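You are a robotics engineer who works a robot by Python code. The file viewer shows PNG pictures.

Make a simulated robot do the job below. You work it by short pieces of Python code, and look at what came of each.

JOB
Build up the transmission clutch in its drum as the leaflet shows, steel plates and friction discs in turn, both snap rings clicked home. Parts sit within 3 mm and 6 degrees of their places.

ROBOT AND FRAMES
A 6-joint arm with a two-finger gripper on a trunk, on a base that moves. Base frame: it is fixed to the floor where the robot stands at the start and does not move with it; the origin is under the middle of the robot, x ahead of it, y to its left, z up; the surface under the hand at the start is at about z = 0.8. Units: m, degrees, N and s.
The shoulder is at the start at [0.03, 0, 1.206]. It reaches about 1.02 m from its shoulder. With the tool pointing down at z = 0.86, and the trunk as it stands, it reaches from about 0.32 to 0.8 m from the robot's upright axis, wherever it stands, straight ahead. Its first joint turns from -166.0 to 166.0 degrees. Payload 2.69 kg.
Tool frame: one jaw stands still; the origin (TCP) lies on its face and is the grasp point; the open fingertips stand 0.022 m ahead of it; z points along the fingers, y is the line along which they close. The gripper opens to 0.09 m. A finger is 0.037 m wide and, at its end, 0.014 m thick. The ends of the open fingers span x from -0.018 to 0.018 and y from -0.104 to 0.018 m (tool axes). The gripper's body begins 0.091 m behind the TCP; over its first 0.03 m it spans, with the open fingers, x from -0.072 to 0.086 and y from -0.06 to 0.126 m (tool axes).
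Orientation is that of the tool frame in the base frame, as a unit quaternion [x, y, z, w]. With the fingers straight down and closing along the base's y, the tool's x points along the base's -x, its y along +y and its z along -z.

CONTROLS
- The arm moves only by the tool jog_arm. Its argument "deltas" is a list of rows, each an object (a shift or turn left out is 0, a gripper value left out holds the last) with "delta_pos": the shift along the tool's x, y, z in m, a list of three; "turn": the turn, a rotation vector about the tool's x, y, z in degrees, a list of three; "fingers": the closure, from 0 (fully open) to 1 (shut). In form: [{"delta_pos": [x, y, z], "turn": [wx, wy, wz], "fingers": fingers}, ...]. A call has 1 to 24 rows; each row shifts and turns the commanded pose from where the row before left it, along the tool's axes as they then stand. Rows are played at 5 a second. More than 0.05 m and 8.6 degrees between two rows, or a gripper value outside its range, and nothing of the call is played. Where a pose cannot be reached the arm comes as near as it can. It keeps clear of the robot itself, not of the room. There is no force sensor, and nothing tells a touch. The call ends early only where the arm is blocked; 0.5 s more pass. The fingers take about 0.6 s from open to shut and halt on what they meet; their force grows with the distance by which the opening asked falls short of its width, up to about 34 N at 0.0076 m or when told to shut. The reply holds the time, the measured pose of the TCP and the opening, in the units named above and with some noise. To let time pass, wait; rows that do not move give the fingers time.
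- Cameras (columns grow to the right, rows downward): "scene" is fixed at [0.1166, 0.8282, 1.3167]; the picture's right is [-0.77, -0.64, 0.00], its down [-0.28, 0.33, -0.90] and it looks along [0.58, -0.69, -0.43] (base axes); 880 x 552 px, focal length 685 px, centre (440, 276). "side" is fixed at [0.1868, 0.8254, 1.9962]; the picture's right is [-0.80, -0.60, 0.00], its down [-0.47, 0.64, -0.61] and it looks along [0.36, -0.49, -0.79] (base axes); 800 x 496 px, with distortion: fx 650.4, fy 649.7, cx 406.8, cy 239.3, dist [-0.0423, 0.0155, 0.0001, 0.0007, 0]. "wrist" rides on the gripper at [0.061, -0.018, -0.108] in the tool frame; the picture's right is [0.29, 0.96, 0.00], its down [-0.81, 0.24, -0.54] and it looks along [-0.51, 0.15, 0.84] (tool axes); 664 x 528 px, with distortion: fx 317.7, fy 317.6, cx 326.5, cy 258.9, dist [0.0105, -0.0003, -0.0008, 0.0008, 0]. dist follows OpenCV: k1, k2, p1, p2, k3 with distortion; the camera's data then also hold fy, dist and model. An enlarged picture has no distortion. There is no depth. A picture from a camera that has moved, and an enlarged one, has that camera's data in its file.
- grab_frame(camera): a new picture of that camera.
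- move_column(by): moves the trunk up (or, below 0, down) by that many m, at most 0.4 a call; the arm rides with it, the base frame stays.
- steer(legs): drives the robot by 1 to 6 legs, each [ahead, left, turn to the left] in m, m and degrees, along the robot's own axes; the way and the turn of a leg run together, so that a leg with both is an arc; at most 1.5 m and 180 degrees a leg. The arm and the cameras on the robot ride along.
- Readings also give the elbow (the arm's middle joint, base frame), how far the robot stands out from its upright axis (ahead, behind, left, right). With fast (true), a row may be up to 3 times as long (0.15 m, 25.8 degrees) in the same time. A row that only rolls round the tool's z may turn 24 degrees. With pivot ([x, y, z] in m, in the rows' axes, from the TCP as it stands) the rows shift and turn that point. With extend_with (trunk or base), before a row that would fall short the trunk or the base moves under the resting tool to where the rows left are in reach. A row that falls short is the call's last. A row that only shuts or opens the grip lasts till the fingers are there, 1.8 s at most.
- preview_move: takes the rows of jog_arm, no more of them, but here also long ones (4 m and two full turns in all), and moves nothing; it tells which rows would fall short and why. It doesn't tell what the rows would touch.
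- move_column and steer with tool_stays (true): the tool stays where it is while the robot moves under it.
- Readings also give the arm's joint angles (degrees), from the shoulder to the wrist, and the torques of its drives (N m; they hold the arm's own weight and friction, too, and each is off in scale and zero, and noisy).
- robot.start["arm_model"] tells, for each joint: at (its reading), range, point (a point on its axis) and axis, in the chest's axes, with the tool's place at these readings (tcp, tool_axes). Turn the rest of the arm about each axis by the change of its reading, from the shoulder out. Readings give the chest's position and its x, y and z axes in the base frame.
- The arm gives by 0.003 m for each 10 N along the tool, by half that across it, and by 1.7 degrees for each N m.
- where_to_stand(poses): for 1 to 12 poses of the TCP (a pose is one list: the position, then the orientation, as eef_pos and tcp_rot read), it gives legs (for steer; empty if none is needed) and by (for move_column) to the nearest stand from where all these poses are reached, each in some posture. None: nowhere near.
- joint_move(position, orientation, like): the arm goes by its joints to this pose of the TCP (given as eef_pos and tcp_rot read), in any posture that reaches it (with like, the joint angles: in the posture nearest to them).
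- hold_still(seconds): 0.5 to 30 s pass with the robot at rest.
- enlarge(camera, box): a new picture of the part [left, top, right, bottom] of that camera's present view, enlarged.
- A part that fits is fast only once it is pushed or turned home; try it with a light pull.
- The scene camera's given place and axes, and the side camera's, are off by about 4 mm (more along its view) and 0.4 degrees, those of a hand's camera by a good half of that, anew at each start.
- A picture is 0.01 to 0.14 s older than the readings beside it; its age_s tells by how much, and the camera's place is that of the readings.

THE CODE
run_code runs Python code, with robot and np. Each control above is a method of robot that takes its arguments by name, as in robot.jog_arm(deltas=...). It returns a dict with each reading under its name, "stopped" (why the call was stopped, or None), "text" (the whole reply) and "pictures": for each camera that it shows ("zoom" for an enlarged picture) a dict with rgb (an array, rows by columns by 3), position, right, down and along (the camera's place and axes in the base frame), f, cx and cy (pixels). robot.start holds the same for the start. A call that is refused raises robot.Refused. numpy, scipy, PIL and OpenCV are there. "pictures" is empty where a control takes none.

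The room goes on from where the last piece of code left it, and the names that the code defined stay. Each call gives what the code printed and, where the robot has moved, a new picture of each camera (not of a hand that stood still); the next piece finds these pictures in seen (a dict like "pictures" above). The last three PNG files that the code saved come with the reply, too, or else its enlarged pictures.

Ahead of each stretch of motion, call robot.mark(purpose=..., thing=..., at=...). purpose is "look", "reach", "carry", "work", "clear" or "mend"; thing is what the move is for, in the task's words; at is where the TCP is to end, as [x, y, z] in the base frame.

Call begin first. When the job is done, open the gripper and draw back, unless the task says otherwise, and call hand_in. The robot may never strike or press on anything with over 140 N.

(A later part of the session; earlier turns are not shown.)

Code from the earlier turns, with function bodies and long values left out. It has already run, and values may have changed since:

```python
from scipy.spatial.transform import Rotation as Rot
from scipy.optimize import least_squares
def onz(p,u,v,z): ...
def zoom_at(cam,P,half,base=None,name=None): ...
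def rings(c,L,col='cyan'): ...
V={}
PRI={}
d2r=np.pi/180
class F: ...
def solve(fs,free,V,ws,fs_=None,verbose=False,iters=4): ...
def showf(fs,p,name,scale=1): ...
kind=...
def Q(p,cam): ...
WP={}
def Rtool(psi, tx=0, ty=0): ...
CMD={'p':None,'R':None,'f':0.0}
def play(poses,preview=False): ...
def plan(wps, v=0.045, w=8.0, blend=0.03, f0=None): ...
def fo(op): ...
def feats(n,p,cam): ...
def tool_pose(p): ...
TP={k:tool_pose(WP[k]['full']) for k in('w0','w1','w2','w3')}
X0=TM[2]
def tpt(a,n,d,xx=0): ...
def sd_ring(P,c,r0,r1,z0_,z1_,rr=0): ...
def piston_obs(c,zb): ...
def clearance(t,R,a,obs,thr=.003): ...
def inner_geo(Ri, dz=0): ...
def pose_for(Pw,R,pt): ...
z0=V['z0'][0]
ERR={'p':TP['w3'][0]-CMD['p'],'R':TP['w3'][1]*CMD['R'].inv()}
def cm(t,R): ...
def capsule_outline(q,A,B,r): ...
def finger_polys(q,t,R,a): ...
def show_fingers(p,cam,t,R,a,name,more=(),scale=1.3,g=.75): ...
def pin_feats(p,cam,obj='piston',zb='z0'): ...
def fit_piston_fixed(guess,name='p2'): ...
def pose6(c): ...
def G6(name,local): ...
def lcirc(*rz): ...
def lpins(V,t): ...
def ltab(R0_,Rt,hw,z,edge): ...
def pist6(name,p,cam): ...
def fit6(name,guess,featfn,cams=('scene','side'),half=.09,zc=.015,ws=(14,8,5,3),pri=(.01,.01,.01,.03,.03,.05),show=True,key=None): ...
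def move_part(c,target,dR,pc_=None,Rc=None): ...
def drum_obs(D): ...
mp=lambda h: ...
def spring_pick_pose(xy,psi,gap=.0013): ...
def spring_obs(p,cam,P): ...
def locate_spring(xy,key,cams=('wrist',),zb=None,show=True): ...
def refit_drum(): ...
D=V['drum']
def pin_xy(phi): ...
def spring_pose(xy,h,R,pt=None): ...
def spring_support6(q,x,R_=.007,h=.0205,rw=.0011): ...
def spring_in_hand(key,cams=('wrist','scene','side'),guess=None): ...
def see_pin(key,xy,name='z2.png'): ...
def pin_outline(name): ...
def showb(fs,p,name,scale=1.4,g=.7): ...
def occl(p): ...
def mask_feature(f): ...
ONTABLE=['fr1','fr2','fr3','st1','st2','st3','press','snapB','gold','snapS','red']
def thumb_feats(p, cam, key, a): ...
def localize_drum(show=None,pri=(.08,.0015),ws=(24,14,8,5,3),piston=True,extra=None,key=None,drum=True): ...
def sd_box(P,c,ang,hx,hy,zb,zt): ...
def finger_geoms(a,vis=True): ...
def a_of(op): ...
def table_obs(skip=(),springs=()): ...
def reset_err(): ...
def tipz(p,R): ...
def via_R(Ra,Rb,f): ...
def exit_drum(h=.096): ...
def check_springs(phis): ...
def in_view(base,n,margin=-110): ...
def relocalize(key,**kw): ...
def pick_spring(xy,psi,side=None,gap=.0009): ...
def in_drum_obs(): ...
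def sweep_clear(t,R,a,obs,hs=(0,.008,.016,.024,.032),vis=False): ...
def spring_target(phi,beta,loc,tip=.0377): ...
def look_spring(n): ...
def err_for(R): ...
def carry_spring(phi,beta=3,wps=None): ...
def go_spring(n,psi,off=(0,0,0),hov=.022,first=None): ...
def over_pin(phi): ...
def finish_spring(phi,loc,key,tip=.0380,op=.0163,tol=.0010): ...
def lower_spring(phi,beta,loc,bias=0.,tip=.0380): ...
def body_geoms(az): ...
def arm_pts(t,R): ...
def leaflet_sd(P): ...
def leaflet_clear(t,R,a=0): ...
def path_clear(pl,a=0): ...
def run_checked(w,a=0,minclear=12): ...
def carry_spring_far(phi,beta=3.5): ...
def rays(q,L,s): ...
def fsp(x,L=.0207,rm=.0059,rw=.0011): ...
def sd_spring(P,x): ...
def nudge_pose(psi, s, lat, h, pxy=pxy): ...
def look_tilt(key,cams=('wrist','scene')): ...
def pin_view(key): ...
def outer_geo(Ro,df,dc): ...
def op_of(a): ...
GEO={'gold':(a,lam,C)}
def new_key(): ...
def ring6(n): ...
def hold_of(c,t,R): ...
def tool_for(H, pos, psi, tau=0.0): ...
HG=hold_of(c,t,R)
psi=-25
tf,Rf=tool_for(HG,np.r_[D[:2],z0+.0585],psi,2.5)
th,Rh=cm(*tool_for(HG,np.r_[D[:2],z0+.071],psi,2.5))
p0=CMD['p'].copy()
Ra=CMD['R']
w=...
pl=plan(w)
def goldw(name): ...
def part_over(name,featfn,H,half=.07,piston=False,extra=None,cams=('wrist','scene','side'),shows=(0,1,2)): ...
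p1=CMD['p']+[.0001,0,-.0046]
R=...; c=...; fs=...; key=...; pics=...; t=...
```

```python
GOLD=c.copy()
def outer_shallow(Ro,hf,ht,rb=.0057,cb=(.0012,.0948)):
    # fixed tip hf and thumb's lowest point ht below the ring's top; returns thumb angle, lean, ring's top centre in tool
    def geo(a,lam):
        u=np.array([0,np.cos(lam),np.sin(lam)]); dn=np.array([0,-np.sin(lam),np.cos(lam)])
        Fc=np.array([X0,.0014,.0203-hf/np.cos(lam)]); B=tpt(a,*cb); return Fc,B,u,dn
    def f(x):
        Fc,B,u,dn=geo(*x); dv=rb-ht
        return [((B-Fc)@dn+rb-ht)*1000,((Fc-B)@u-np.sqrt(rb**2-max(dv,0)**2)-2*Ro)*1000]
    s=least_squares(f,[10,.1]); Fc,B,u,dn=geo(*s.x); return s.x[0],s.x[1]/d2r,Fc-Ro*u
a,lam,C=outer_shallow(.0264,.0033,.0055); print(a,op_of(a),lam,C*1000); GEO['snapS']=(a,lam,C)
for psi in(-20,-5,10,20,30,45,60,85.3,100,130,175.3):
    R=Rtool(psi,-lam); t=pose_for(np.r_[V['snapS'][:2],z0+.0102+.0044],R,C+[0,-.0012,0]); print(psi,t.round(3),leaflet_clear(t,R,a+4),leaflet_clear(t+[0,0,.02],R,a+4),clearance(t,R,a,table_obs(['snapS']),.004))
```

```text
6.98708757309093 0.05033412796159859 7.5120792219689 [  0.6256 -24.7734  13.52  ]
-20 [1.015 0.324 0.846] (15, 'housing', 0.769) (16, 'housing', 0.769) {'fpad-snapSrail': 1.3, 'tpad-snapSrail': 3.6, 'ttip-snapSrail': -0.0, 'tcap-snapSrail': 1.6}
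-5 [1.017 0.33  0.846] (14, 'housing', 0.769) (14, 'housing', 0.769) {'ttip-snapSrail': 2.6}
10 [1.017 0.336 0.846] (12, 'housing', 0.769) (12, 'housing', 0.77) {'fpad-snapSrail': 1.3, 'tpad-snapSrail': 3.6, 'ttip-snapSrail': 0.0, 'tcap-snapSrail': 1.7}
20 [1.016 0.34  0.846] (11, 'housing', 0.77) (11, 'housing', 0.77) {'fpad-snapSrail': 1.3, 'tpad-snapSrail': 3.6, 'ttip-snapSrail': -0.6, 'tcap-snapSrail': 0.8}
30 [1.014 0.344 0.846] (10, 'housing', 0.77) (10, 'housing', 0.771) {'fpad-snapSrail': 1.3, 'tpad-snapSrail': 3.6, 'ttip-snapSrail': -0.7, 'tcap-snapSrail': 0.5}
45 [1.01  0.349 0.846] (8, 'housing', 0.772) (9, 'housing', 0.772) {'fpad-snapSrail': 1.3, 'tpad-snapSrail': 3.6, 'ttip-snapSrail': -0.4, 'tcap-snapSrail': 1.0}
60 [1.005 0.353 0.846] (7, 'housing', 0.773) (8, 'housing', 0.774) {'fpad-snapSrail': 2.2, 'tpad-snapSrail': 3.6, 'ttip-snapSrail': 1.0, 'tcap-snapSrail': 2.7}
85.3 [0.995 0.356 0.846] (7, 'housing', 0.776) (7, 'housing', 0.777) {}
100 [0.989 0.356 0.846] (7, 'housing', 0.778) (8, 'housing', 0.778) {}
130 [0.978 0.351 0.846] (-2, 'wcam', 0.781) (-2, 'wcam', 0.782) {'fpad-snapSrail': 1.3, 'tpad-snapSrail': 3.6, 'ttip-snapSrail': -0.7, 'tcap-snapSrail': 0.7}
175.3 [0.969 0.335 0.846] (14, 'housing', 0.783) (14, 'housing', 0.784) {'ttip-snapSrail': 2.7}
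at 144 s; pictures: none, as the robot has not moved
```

```python
Ra=CMD['R']; p0=CMD['p'].copy()
Rg=Rtool(-4.7,-lam); tg=pose_for(np.r_[V['snapS'][:2],z0+.0102+.0044],Rg,C+[0,-.0012,0])
ERR['p']=np.array([-.002,0,-.0005]); ph,Rh=cm(tg+[0,0,.016],Rg)
robot.mark(purpose='reach',thing='small snap ring',at=[float(v) for v in tg])
w=[(p0+[0,0,.012],Ra,fo(.08),.014),(p0+[0,0,.042],Ra,fo(.072),.035),(np.array([.76,.32,z0+.115]),via_R(Ra,Rh,.6),fo(.06)),(ph+[-.075,.035,.04],Rh,None),(ph+[-.012,.008,.016],Rh,None,.035),(ph,Rh,None,.015)]
pl=plan(w)
for p_,R_,f_ in pl:
    c_=clearance(p_+ERR['p'],R_,a_of((1-f_)*.0903),{**drum_obs(D),**table_obs()},.006)
    if c_: print(round(tipz(p_,R_)*1000,1),round((1-f_)*90.3,1),c_)
print([round((1-f_)*90.3) for _,_,f_ in pl],[round(tipz(p_,R_)*1000) for p_,R_,_ in pl])
r=run_checked(w,13)
if r is not None:
    key=new_key(); t,R=relocalize(key); W=WP[key]; fs=[mask_feature(f) for f in feats('snapS',W['snapS'],'wrist')]
    p=zoom_at('wrist',np.r_[V['snapS'][:2],z0+.012],.04,base=W['full']); p['pk']=key; fs=[mask_feature(f) for f in feats('snapS',p,'wrist')]; showb(fs,p,'z1.png')
    print('ring in tool',R.inv().apply(np.r_[V['snapS'][:2],z0+.0146]-t)*1000)
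    c,fs,pics=fit6('hg',GOLD,ring6('gold'),cams=('scene',),half=.07,zc=0,show=False,pri=(.001,.001,.003,.02,.02,.05)); showb(fs,pics[0],'z2.png')
```

```text
62.0 80.3 {'fbody-wall': 1.1, 'tbody-wall': 3.2, 'tcap-wall': 3.2}
[80, 73, 70, 69, 67, 65, 63, 61, 60, 60, 60, 60, 60, 60, 60, 60, 60, 60] [62, 81, 98, 98, 98, 97, 97, 96, 96, 92, 86, 80, 74, 66, 55, 44, 34, 29]
leaflet ((-2, 'gray'), 0.769)
18 rows: every row is in reach
NOT PLAYED
at 144 s; pictures: scene, wrist, side
```

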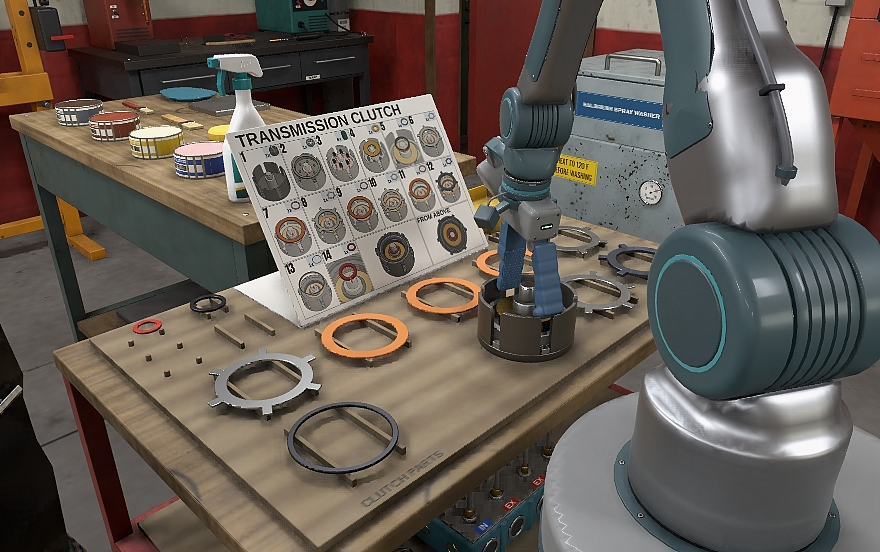

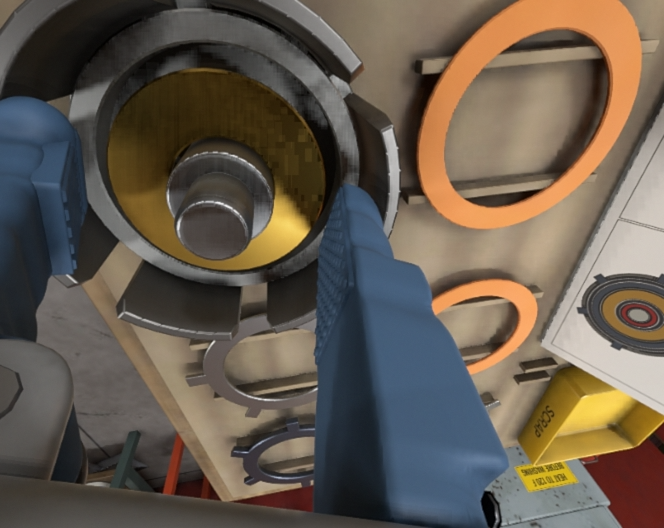

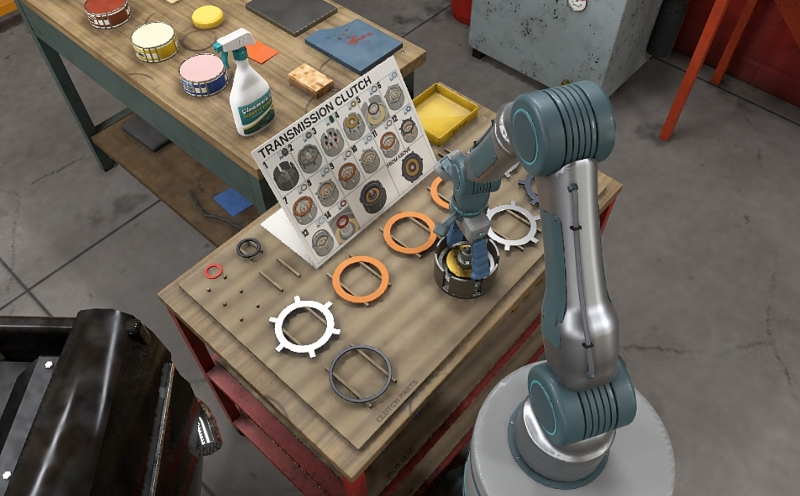

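```python
q=Q(WP['w41']['full'],'wrist')
for uv in((80,256),(315,320),(115,372),(315,402)): print(uv,onz(q,*uv,z0+.003).round(3))
w=[(p0+[0,0,.012],Ra,fo(.08),.014),(p0+[0,0,.042],Ra,fo(.072),.035),(np.array([.75,.35,z0+.115]),via_R(Ra,Rh,.8),fo(.06)),(np.array([.86,.385,z0+.1]),Rh,None),(ph+[-.035,.045,.03],Rh,None),(ph+[-.004,.008,.012],Rh,None,.035),(ph,Rh,None,.015)]
pl=plan(w); print([leaflet_clear(p_+ERR['p'],R_,13)[:2] for p_,R_,_ in pl],[round(tipz(p_,R_)*1000) for p_,R_,_ in pl])
```

```text
(80, 256) [0.839 0.28  0.818]
(315, 320) [0.97  0.27  0.818]
(115, 372) [0.864 0.195 0.818]
(315, 402) [1.011 0.181 0.818]
[(179, 'gray'), (189, 'gray'), (189, 'gray'), (174, 'gray'), (159, 'gray'), (144, 'gray'), (129, 'gray'), (114, 'gray'), (102, 'gray'), (76, 'gray'), (39, 'gray'), (32, 'gray'), (36, 'gray'), (36, 'gray'), (46, 'gray'), (28, 'motor'), (18, 'housing'), (14, 'housing')] [62, 83, 98, 98, 98, 97, 97, 96, 96, 93, 87, 82, 74, 66, 58, 47, 35, 29]
at 144 s; pictures: none, as the robot has not moved
```

```python
r=run_checked(w,13)
if r is not None:
    key=new_key(); t,R=relocalize(key); W=WP[key]
    p=zoom_at('wrist',np.r_[V['snapS'][:2],z0+.012],.04,base=W['full']); p['pk']=key; fs=[mask_feature(f) for f in feats('snapS',p,'wrist')]; showb(fs,p,'z1.png')
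    print('ring in tool',R.inv().apply(np.r_[V['snapS'][:2],z0+.0146]-t)*1000)
    c,fs,pics=fit6('hg',GOLD,ring6('gold'),cams=('scene',),half=.07,zc=0,show=False,pri=(.001,.001,.003,.02,.02,.05)); showb(fs,pics[0],'z2.png')
```

```text
leaflet ((14, 'housing'), 0.769)
18 rows: every row is in reach
t=148.3 stop None [1.0162, 0.3295, 0.8622] [0.736, 0.674, 0.042, 0.049] open 0.06 base [0.1838, 0.3448, -0.1] chest [0.1914, 0.3421, 1.0865]
   err mm [-2.5 -0.2 -0.2] deg [-0.28  0.1  -0.33] q [0.5, 71.3, 0.0, 36.4, -0.9, 64.6, 94.7] tau [2.29, -36.65, -0.36, -9.7, -0.13, -0.19, -0.09]
w48 corr [-0.01  0.    0.  ] [-1.03 -0.38  1.3 ] [('snapSo', 120, 0.2), ('snapSi', 120, 0.5), ('redo', 27, 0.2)]
minus cmd [-2.2159  0.435  -0.8219]
ring in tool [  0.135  -27.7212  29.1475]
hg pos [0.5702 0.0913 0.8584] h 43.9 tilt/yaw [-0.27  0.22 -0.01] sig [0.54 0.82 0.52] [('goldo', 64, 0.7), ('goldi', 73, 0.5)]
at 148 s; pictures: scene, wrist, side, z1.png, z2.png
```

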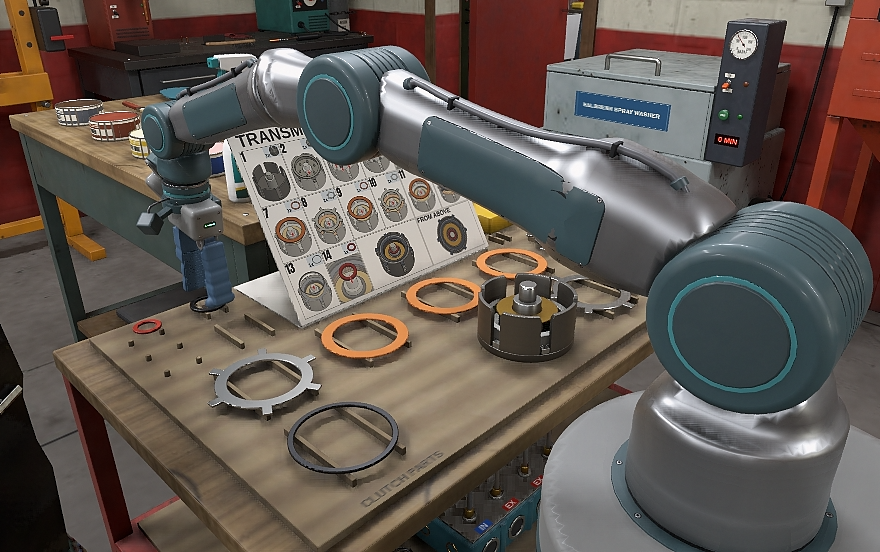

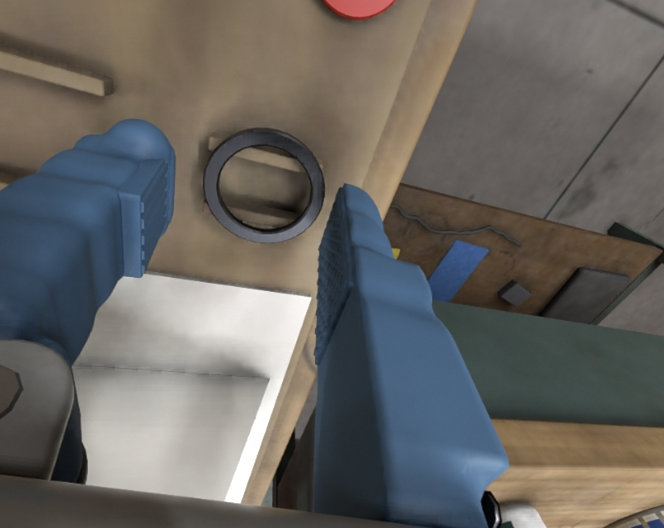

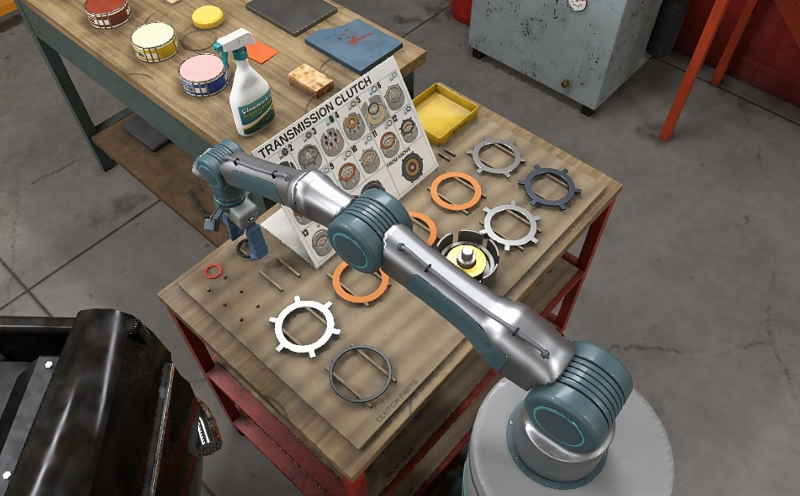

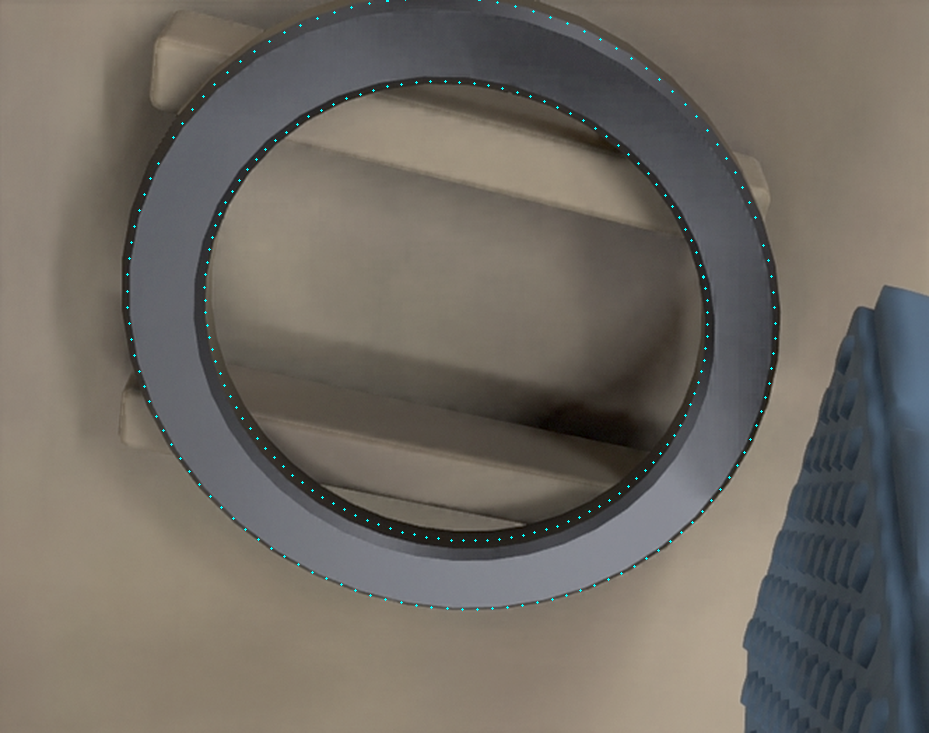

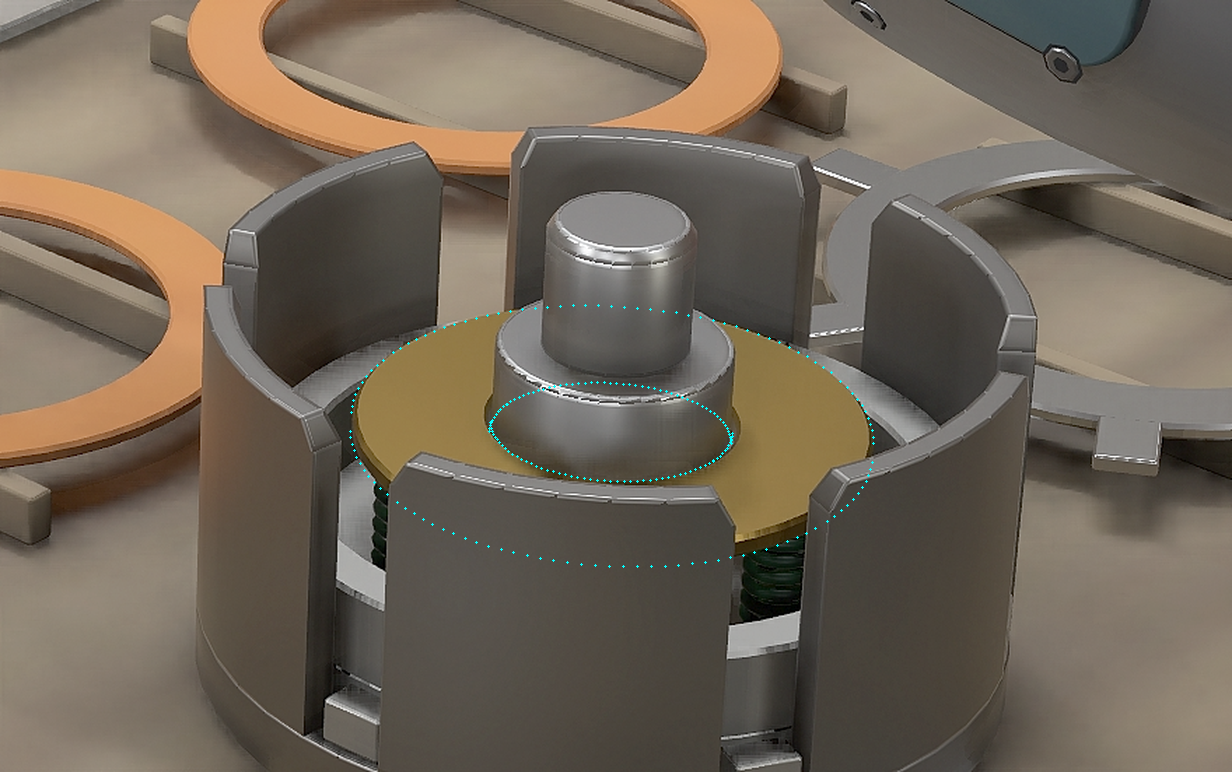

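```python
import inspect
ps=zoom_at('scene',np.r_[V['snapS'][:2],z0+.02],.04); pd=zoom_at('side',np.r_[V['snapS'][:2],z0+.02],.04)
t,R=TP[key]; show_fingers(ps,'scene',t,R,a_of(.06),'z2.png',more=rings(V['snapS'][:2],[(.027,z0+.0109),(.027,z0+.014)],'red'))
show_fingers(pd,'side',t,R,a_of(.06),'z3.png',more=rings(V['snapS'][:2],[(.027,z0+.0109),(.027,z0+.014)],'red'))
```

```text
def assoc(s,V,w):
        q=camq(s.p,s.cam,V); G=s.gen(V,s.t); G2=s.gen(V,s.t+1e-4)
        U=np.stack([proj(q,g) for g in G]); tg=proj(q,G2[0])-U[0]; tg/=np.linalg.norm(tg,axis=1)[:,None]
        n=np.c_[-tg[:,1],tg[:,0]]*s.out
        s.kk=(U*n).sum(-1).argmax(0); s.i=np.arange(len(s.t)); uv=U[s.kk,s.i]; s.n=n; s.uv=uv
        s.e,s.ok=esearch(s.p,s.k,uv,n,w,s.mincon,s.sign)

at 148 s; pictures: z2.png, z3.png
```

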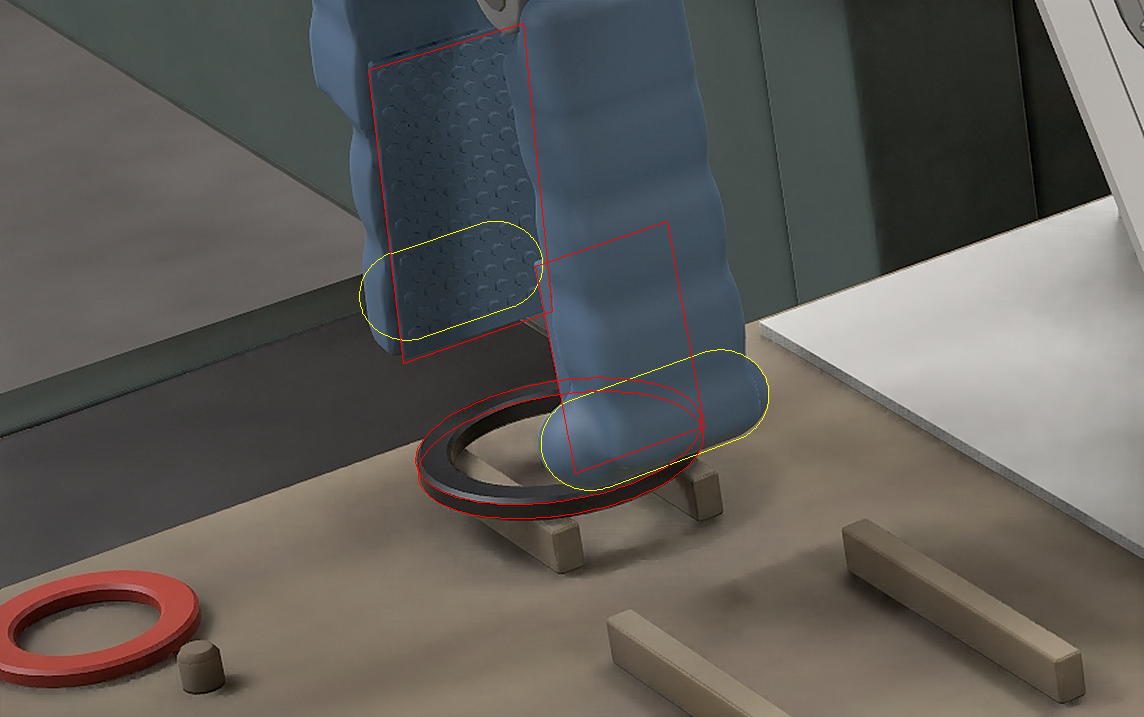

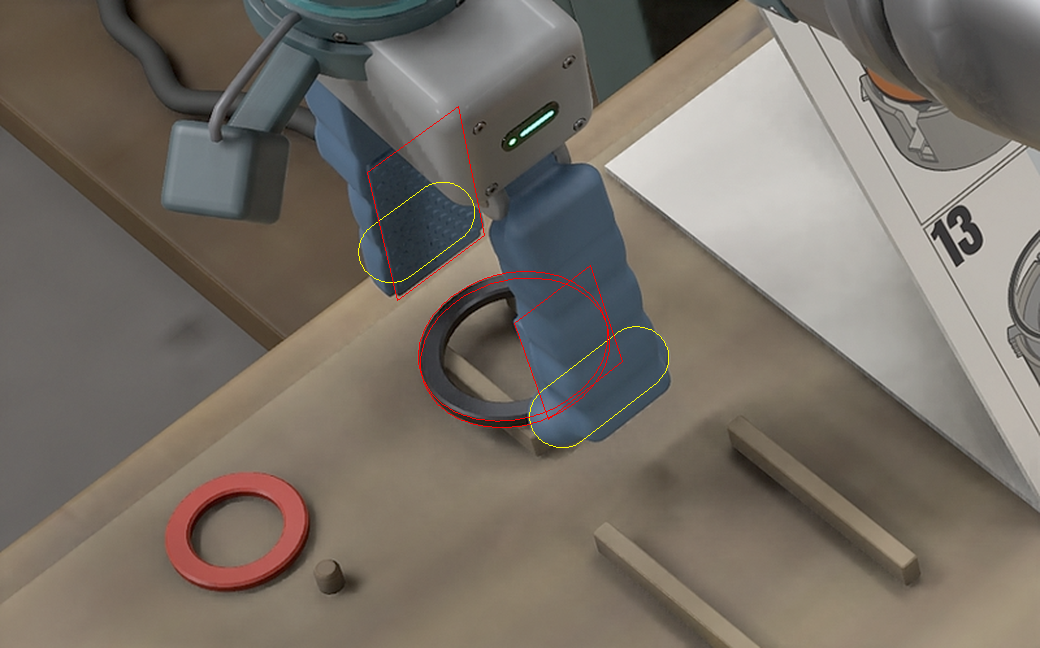

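```python
V['dsnapS'][:]=[.027,.0205,.0045]; kind['snapS']=('dsnapS','zr','dark')
def reloc_on(key,names,half=.05,ws=(10,6,4,3),show=None,pri=.0012):
    W=WP[key]; V[key][:]=0; fs=[]; PRI[key]=(np.zeros(6),np.array([.08*d2r]*3+[pri]*3))
    for n in names:
        W[n]=zoom_at('wrist',np.r_[V[n][:2],z0+.012],half,base=W['full']); W[n]['pk']=key; fs+=[mask_feature(f) for f in feats(n,W[n],'wrist')]
    solve(fs,[key],V,ws); print(key,'corr',(V[key][3:]*1000).round(2),[(f.tag,int(f.ok.sum()),round(float(np.median(np.abs(f.res(V)))),1)) for f in fs if f.ok.sum()>5])
    t,R=tool_pose(W['full']); TP[key]=(t,R); ERR['p']=t-CMD['p']; ERR['R']=R*CMD['R'].inv(); print('minus cmd',ERR['p']*1000)
    if show: showb(fs,W[names[0]],show)
    return t,R
t,R=reloc_on(key,['snapS'],show='z1.png',ws=(20,12,8,5))
a,lam,C=outer_shallow(.027,.0034,.0055); GEO['snapS']=(a,lam,C); print(a,op_of(a),lam,C*1000)
print('ring in tool',R.inv().apply(np.r_[V['snapS'][:2],z0+.0147]-t)*1000)
show_fingers(ps,'scene',t,R,a_of(.06),'z2.png')
```

```text
w48 corr [-0.79  0.2   0.09] [('snapSo', 118, 0.3), ('snapSi', 115, 0.2)]
minus cmd [-2.1981  0.6413  0.5345]
7.720452237297694 0.0514886327300033 7.398984354109394 [  0.6256 -25.3752  13.3944]
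ring in tool [ -0.0667 -27.8813  30.3953]
at 148 s; pictures: z1.png, z2.png
```

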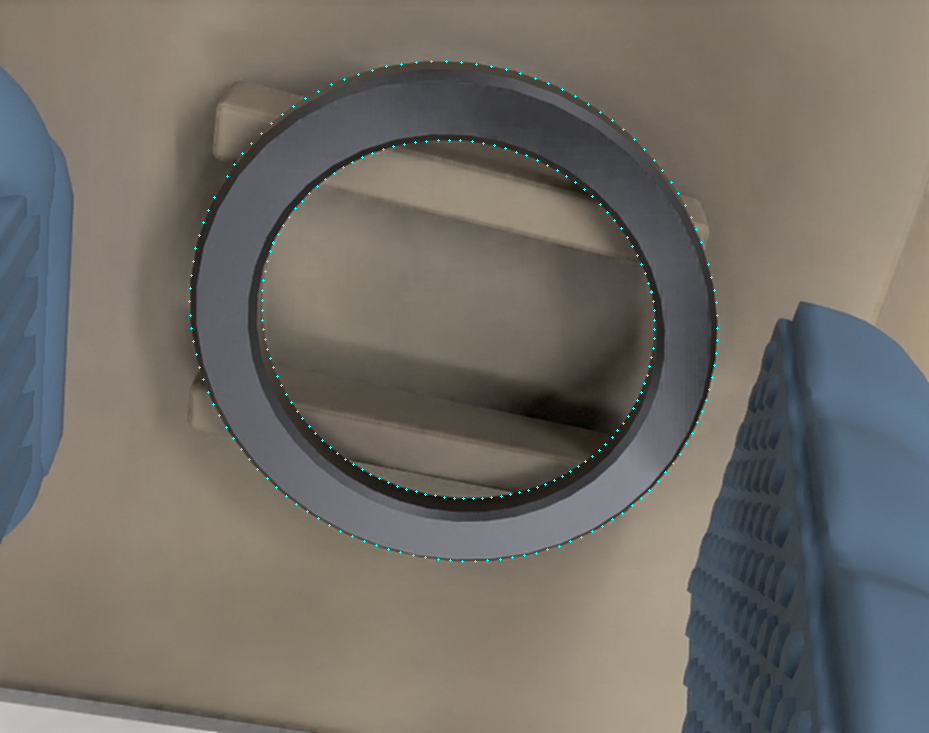

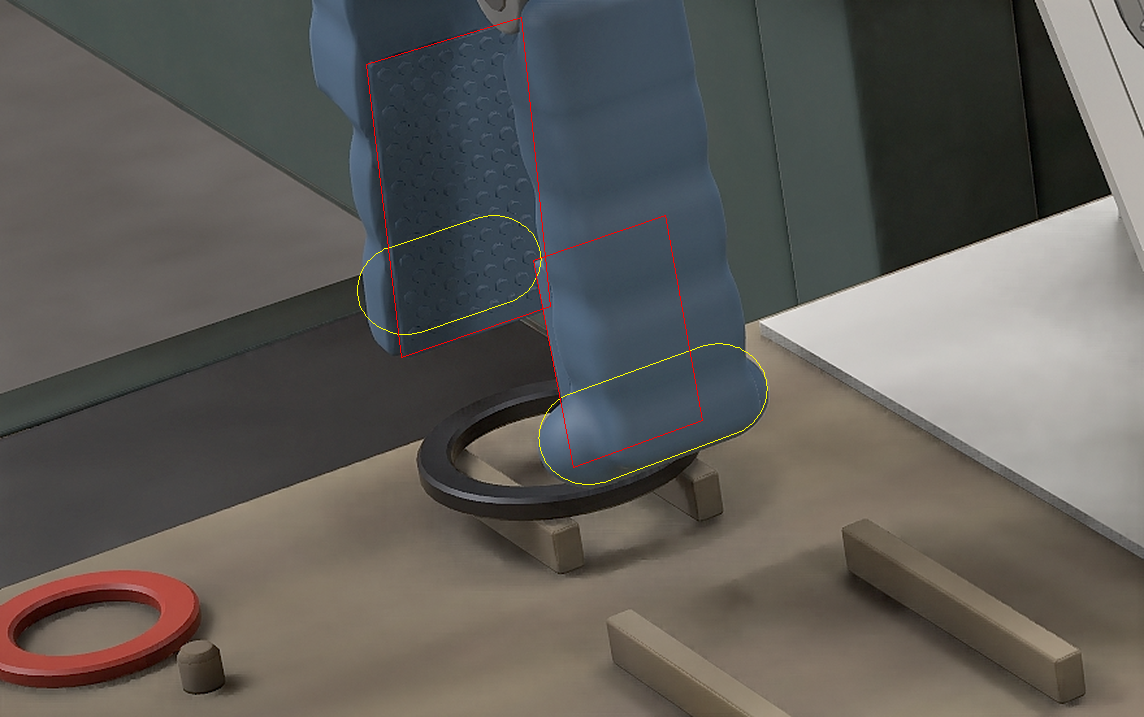

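```python
Rg=Rtool(-4.7,-lam); tg=pose_for(np.r_[V['snapS'][:2],z0+.0147],Rg,C+[0,-.0012,0]); p1,R1=cm(tg,Rg); H=CMD['p'][2]-p1[2]; print((p1-CMD['p'])*1000)
r=play([(p1+[0,0,H*.75],R1,None),(p1+[0,0,H*.35],R1,None),(p1+[0,0,H*.08],R1,None),(p1,R1,None)])
key=new_key(); t,R=reloc_on(key,['snapS'],show='z1.png',ws=(20,12,8,5)); print('ring in tool',R.inv().apply(np.r_[V['snapS'][:2],z0+.0147]-t)*1000,'want',C*1000,clearance(t,R,a_of(r['opening']),table_obs(),.004))
ps=zoom_at('scene',np.r_[V['snapS'][:2],z0+.02],.04); show_fingers(ps,'scene',t,R,a_of(.06),'z2.png')
```

```text
[  0.8419  -0.6942 -17.0289]
t=150.2 stop None [1.0183, 0.3277, 0.8448] [0.733, 0.677, 0.042, 0.048] open 0.06 base [0.1838, 0.3449, -0.1] chest [0.1915, 0.342, 1.0864]
   err mm [-1.2 -1.3 -0.6] deg [-0.38  0.19 -0.23] q [0.7, 73.1, 0.0, 35.2, -0.8, 64.1, 94.0] tau [2.0, -37.0, 0.25, -9.88, -0.05, -0.22, -0.09]
w49 corr [-1.7   1.39 -0.51] [('snapSo', 115, 0.3), ('snapSi', 104, 0.5)]
minus cmd [-1.7096 -1.1674  0.5333]
ring in tool [  2.4852 -27.1869  13.3301] want [  0.6256 -25.3752  13.3944] {'fpad-snapS': 1.9}
at 150 s; pictures: scene, wrist, side, z1.png, z2.png
```

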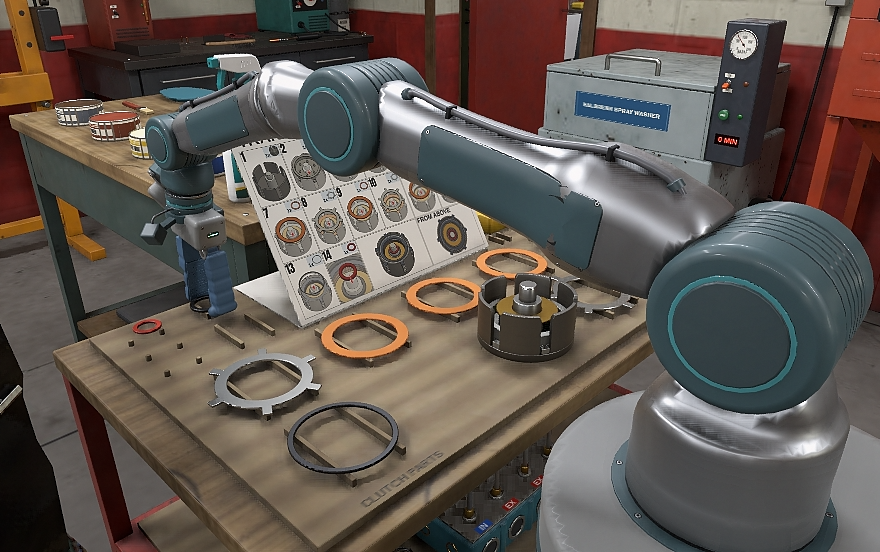

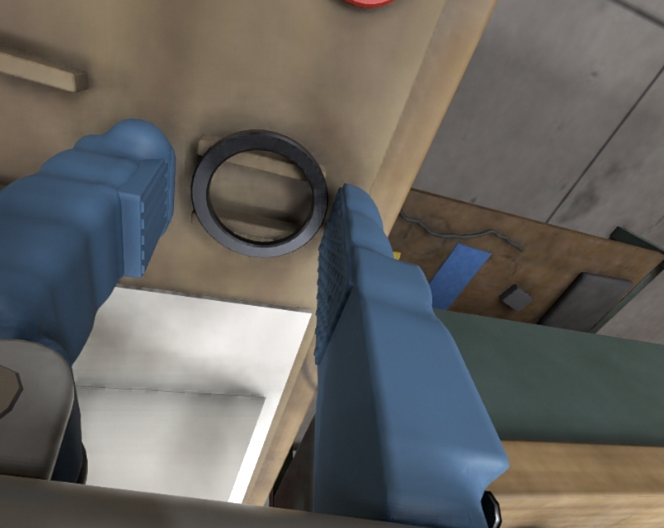

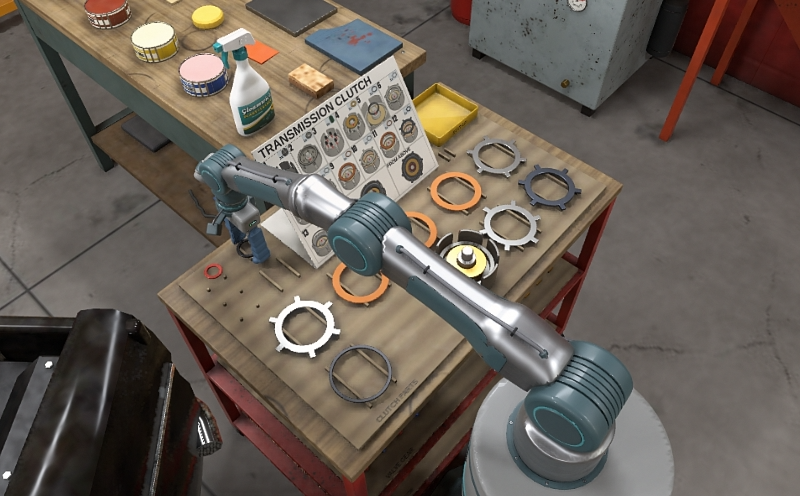

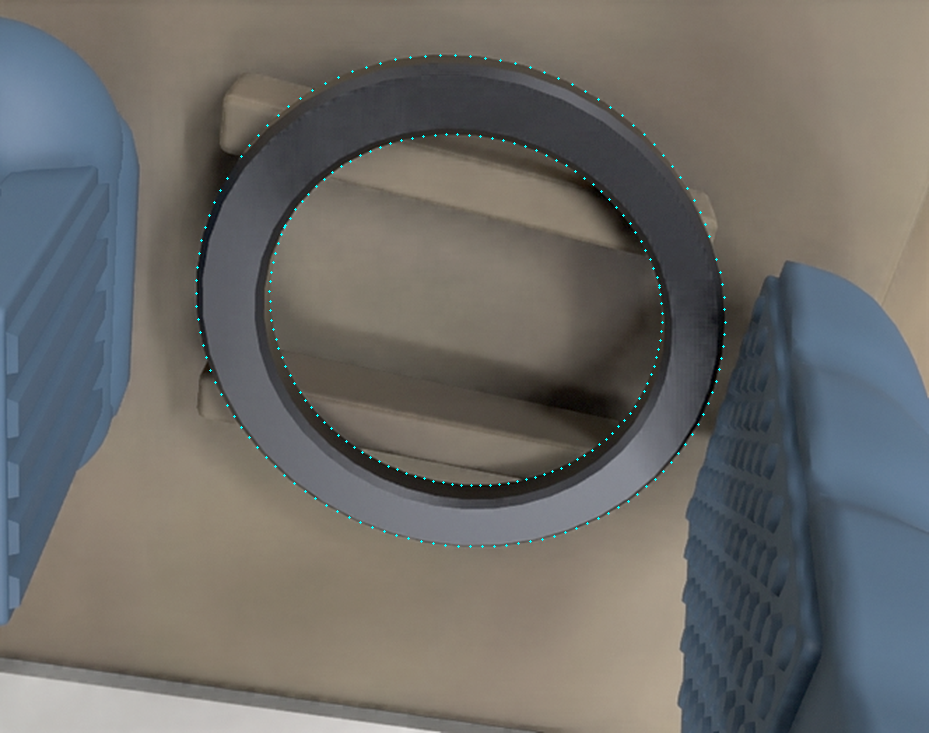

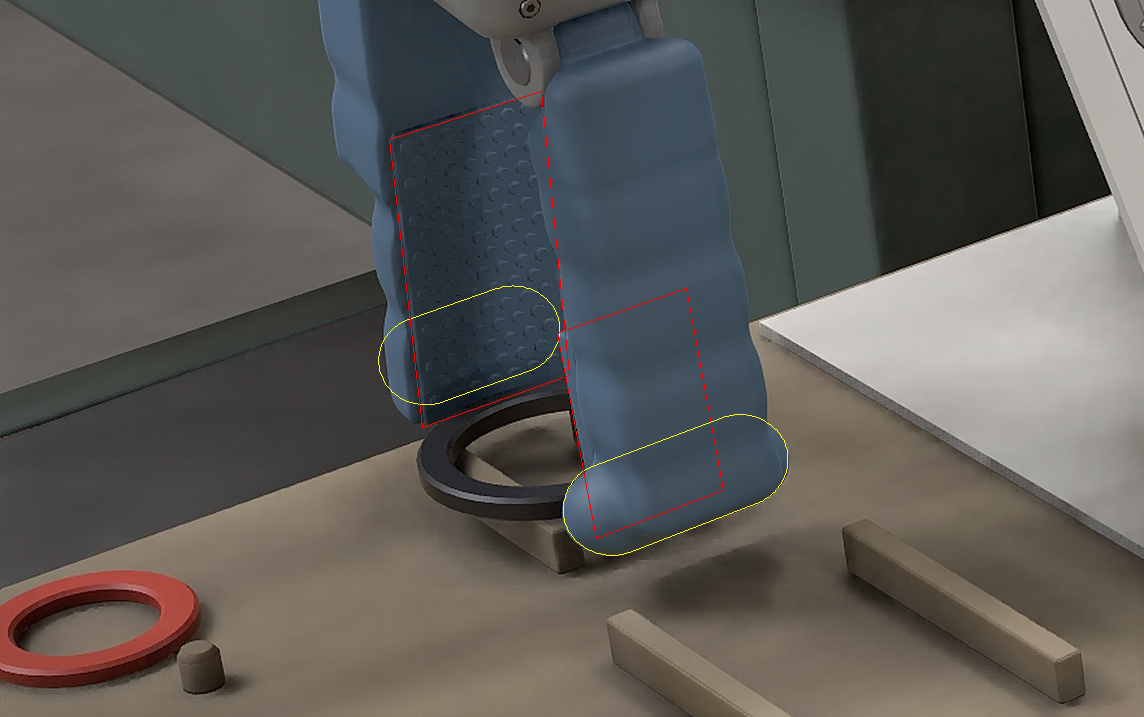

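```python
p1=CMD['p']+[-.0011,0,-.0002]; r=play([(p1,CMD['R'],fo(.055)),(p1,CMD['R'],fo(.043))]); print(r['opening'])
if .047<r['opening']<.054:
    robot.mark(purpose='carry',thing='small snap ring',at=[float(v) for v in np.r_[D[:2],z0+.065]])
    p1=CMD['p'].copy(); r=play([(p1+[0,0,.003],CMD['R'],None),(p1+[-.001,.003,.011],CMD['R'],None),(p1+[-.006,.012,.022],CMD['R'],None)])
    ONTABLE.remove('snapS'); key=new_key(); t,R=relocalize(key)
    c,fs,pics=fit6('hs',np.r_[t+R.apply(C+[.0018,0,0])-[0,0,.0045],0,0,0],ring6('snapS'),cams=('scene','side','wrist'),half=.045,zc=0,key=key,ws=(10,6,4,3))
    print('in tool',R.inv().apply(c[:3]-t)*1000); HS=hold_of(c,t,R)
```

```text
t=150.9 stop None [1.0168, 0.3287, 0.8451] [0.734, 0.677, 0.043, 0.046] open 0.0516 base [0.1838, 0.3449, -0.1] chest [0.1916, 0.3421, 1.0864]
   err mm [-1.6 -0.3 -0.1] deg [-0.13  0.26 -0.29] q [0.8, 72.6, 0.0, 36.3, -0.5, 63.5, 93.9] tau [1.53, -37.43, -0.13, -9.85, -0.15, -0.25, -0.05]
0.0516
t=152.0 stop None [1.0107, 0.3408, 0.8668] [0.733, 0.677, 0.043, 0.047] open 0.0516 base [0.1838, 0.3449, -0.1] chest [0.1914, 0.3422, 1.0864]
   err mm [-1.7 -0.2 -0.4] deg [-0.22  0.18 -0.22] q [-0.2, 68.9, 0.0, 40.5, -0.7, 62.9, 94.9] tau [2.23, -36.84, 0.02, -9.73, -0.06, -0.21, -0.12]
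w50 corr [-0.    0.01  0.01] [-1.4  -0.35  0.23] [('redo', 56, 0.2), ('redi', 54, 0.2)]
minus cmd [-2.6279  0.1534 -0.6033]
hs pos [0.9868 0.3461 0.8464] h 31.9 tilt/yaw [ 0.74 -0.24  2.42] sig [0.07 0.14 0.29] [('snapSo', 36, 1.7), ('snapSi', 19, 2.0), ('snapSo', 63, 0.5), ('snapSi', 67, 0.6), ('snapSo', 95, 0.3), ('snapSi', 120, 0.4)]
in tool [  3.0376 -25.7395  16.9526]
at 152 s; pictures: scene, wrist, side, z1.png, z2.png, z3.png
```

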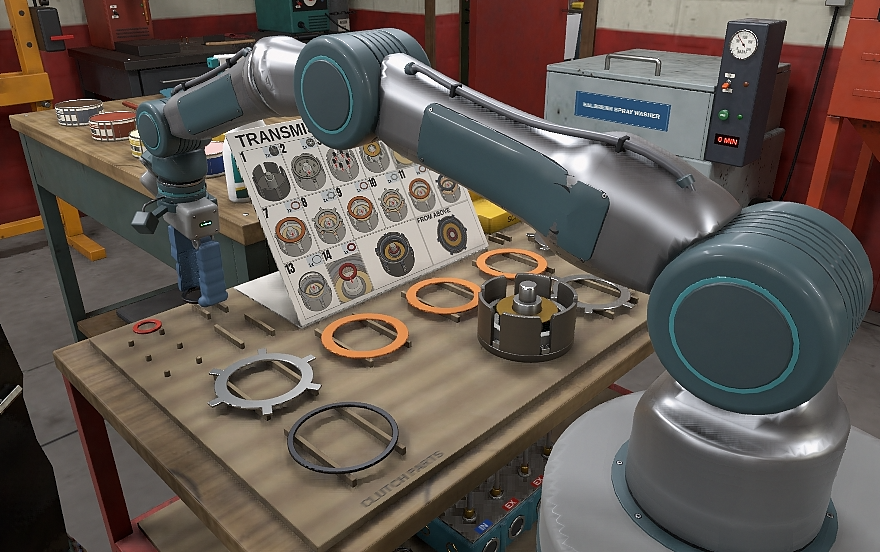

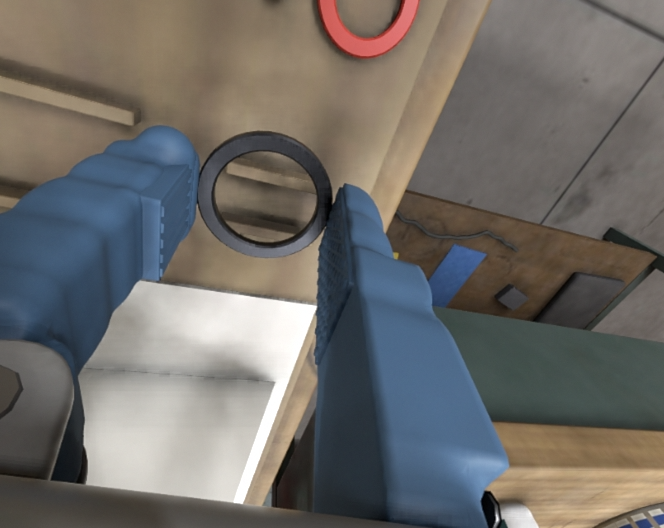

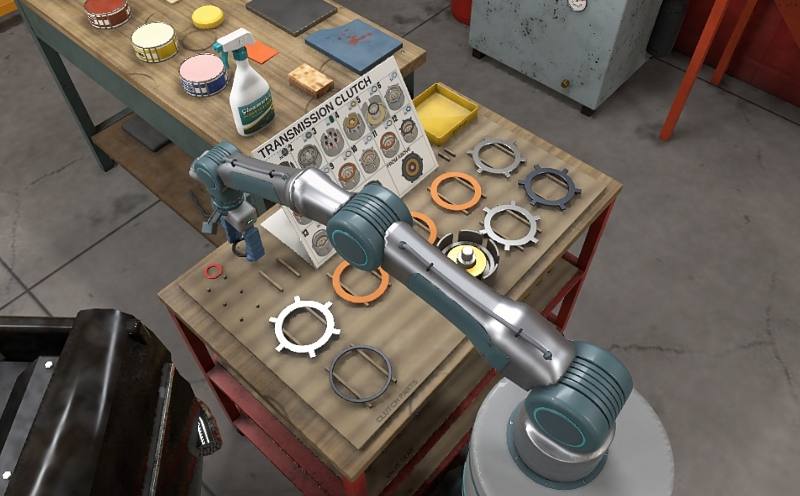

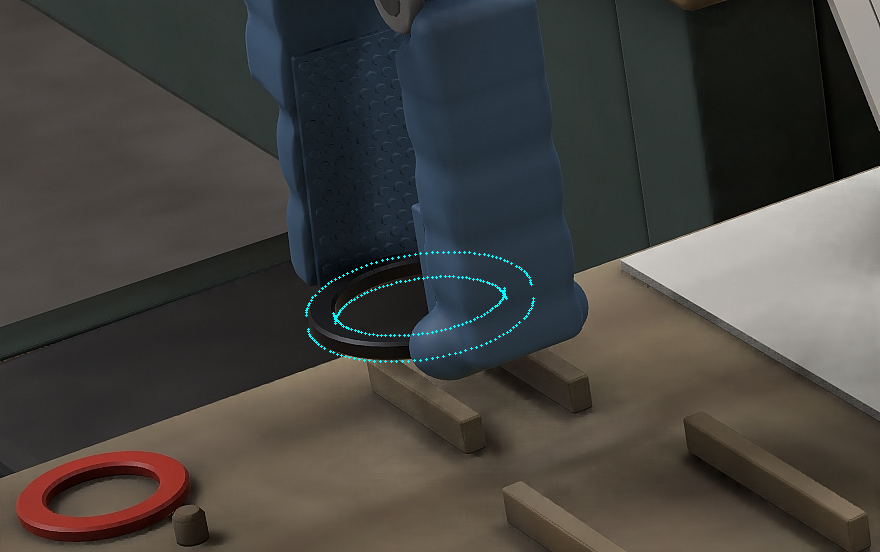

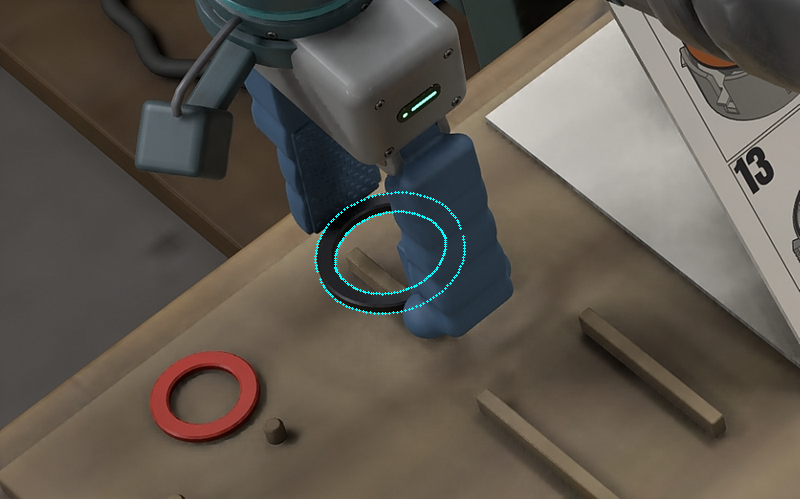

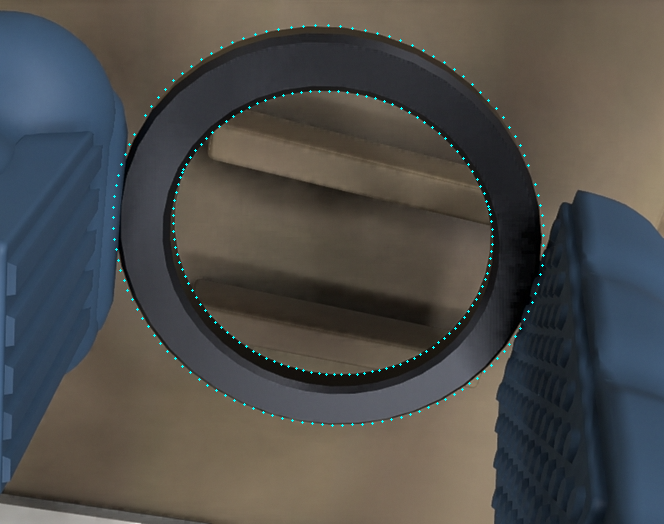

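```python
psi=-28; ERR['p']=np.array([-.0014,.0011,.001]); ERR['R']=Rot.from_rotvec(np.array([-.05,.12,-.02])*d2r)
tf,Rf=tool_for(HS,np.r_[D[:2],z0+.0482],psi,1.5); ob={**drum_obs(D),'gold':lambda P:sd_ring(P,GOLD,.0205,.0435,z0+.044,z0+.0477)}; print(clearance(tf,Rf,a_of(.0516),ob,.008))
robot.mark(purpose='carry',thing='small snap ring',at=[float(v) for v in tf])
th,Rh=cm(*tool_for(HS,np.r_[D[:2],z0+.0645],psi,1.5)); p0=CMD['p'].copy(); Ra=CMD['R']
w=[(p0+[-.035,.035,.02],Ra,None,.035),(np.array([.86,.385,z0+.1]),Ra,None),(np.array([.74,.32,z0+.125]),via_R(Ra,Rh,.25),None),(th+[.012,.02,.04],Rh,None),(th+[0,0,.027],Rh,None,.022),(th,Rh,None,.015)]
pl=plan(w); print([(round(np.hypot(*(p_+ERR['p']+R_.apply(HS['p']))[:2]-D[:2])*1000),round(((p_+R_.apply(HS['p']))[2]-z0)*1000)) for p_,R_,_ in pl])
r=run_checked(w,8)
if r is not None: key,t,R,c,g=part_over('hs',ring6('snapS'),HS,half=.05)
```

```text
{'fpad-hub': 6.4, 'fpad-gold': -0.3, 'fbody-gold': 6.1, 'tpad-gold': 3.7, 'ttip-hub': 7.6, 'ttip-gold': -0.6, 'tbody-gold': 6.9, 'tcap-hub': 7.8, 'tcap-gold': -0.3}
[(486, 39), (479, 51), (454, 61), (425, 71), (397, 80), (360, 88), (322, 96), (285, 103), (245, 105), (203, 105), (161, 104), (120, 104), (78, 104), (37, 103), (11, 96), (0, 84), (0, 70), (0, 63)]
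leaflet ((29, 'gray'), 0.751)
18 rows: every row is in reach
t=156.6 stop None [0.5902, 0.0772, 0.8969] [0.855, 0.516, 0.02, 0.046] open 0.0516 base [0.1838, 0.3448, -0.1] chest [0.1889, 0.3403, 1.0856]
   err mm [-1.8  1.3 -0.6] deg [-0.04  0.2   0.12] q [35.2, 24.8, 0.0, 124.3, -0.2, 24.9, 82.6] tau [1.81, -20.6, -0.08, -6.01, -0.02, -0.23, -0.14]
w51 corr [ 0.01  0.03 -0.  ] [-1.89  0.57  0.74] [('fr2o', 77, 0.2), ('fr2i', 120, 0.5), ('fr3o', 88, 0.3), ('fr3i', 99, 0.5), ('st2o', 20, 1.3), ('st2i', 16, 0.4), ('st2t0', 8, 1.6), ('rimo', 31, 0.4), ('rimi', 44, 0.4), ('hub', 25, 1.0)]
   tool [0.5907 0.0773 0.8978] minus cmd mm [-1.3  1.3  0.3] deg [-0.09  0.24  0.03]
hs pos [0.5706 0.0904 0.8772] h 62.7 tilt/yaw [  0.71   1.54 -20.96] sig [0.08 0.11 0.14] [('snapSo', 64, 0.3), ('snapSi', 74, 0.7), ('snapSo', 54, 0.3), ('snapSi', 32, 0.8), ('snapSo', 68, 0.0), ('snapSi', 51, 0.2)]
   in tool [  2.5 -25.8  18.1] off drum [-0.21 -0.31] | by hold [0.01 0.19] h 63.8
at 157 s; pictures: scene, wrist, side, z1.png, z2.png, z3.png
```

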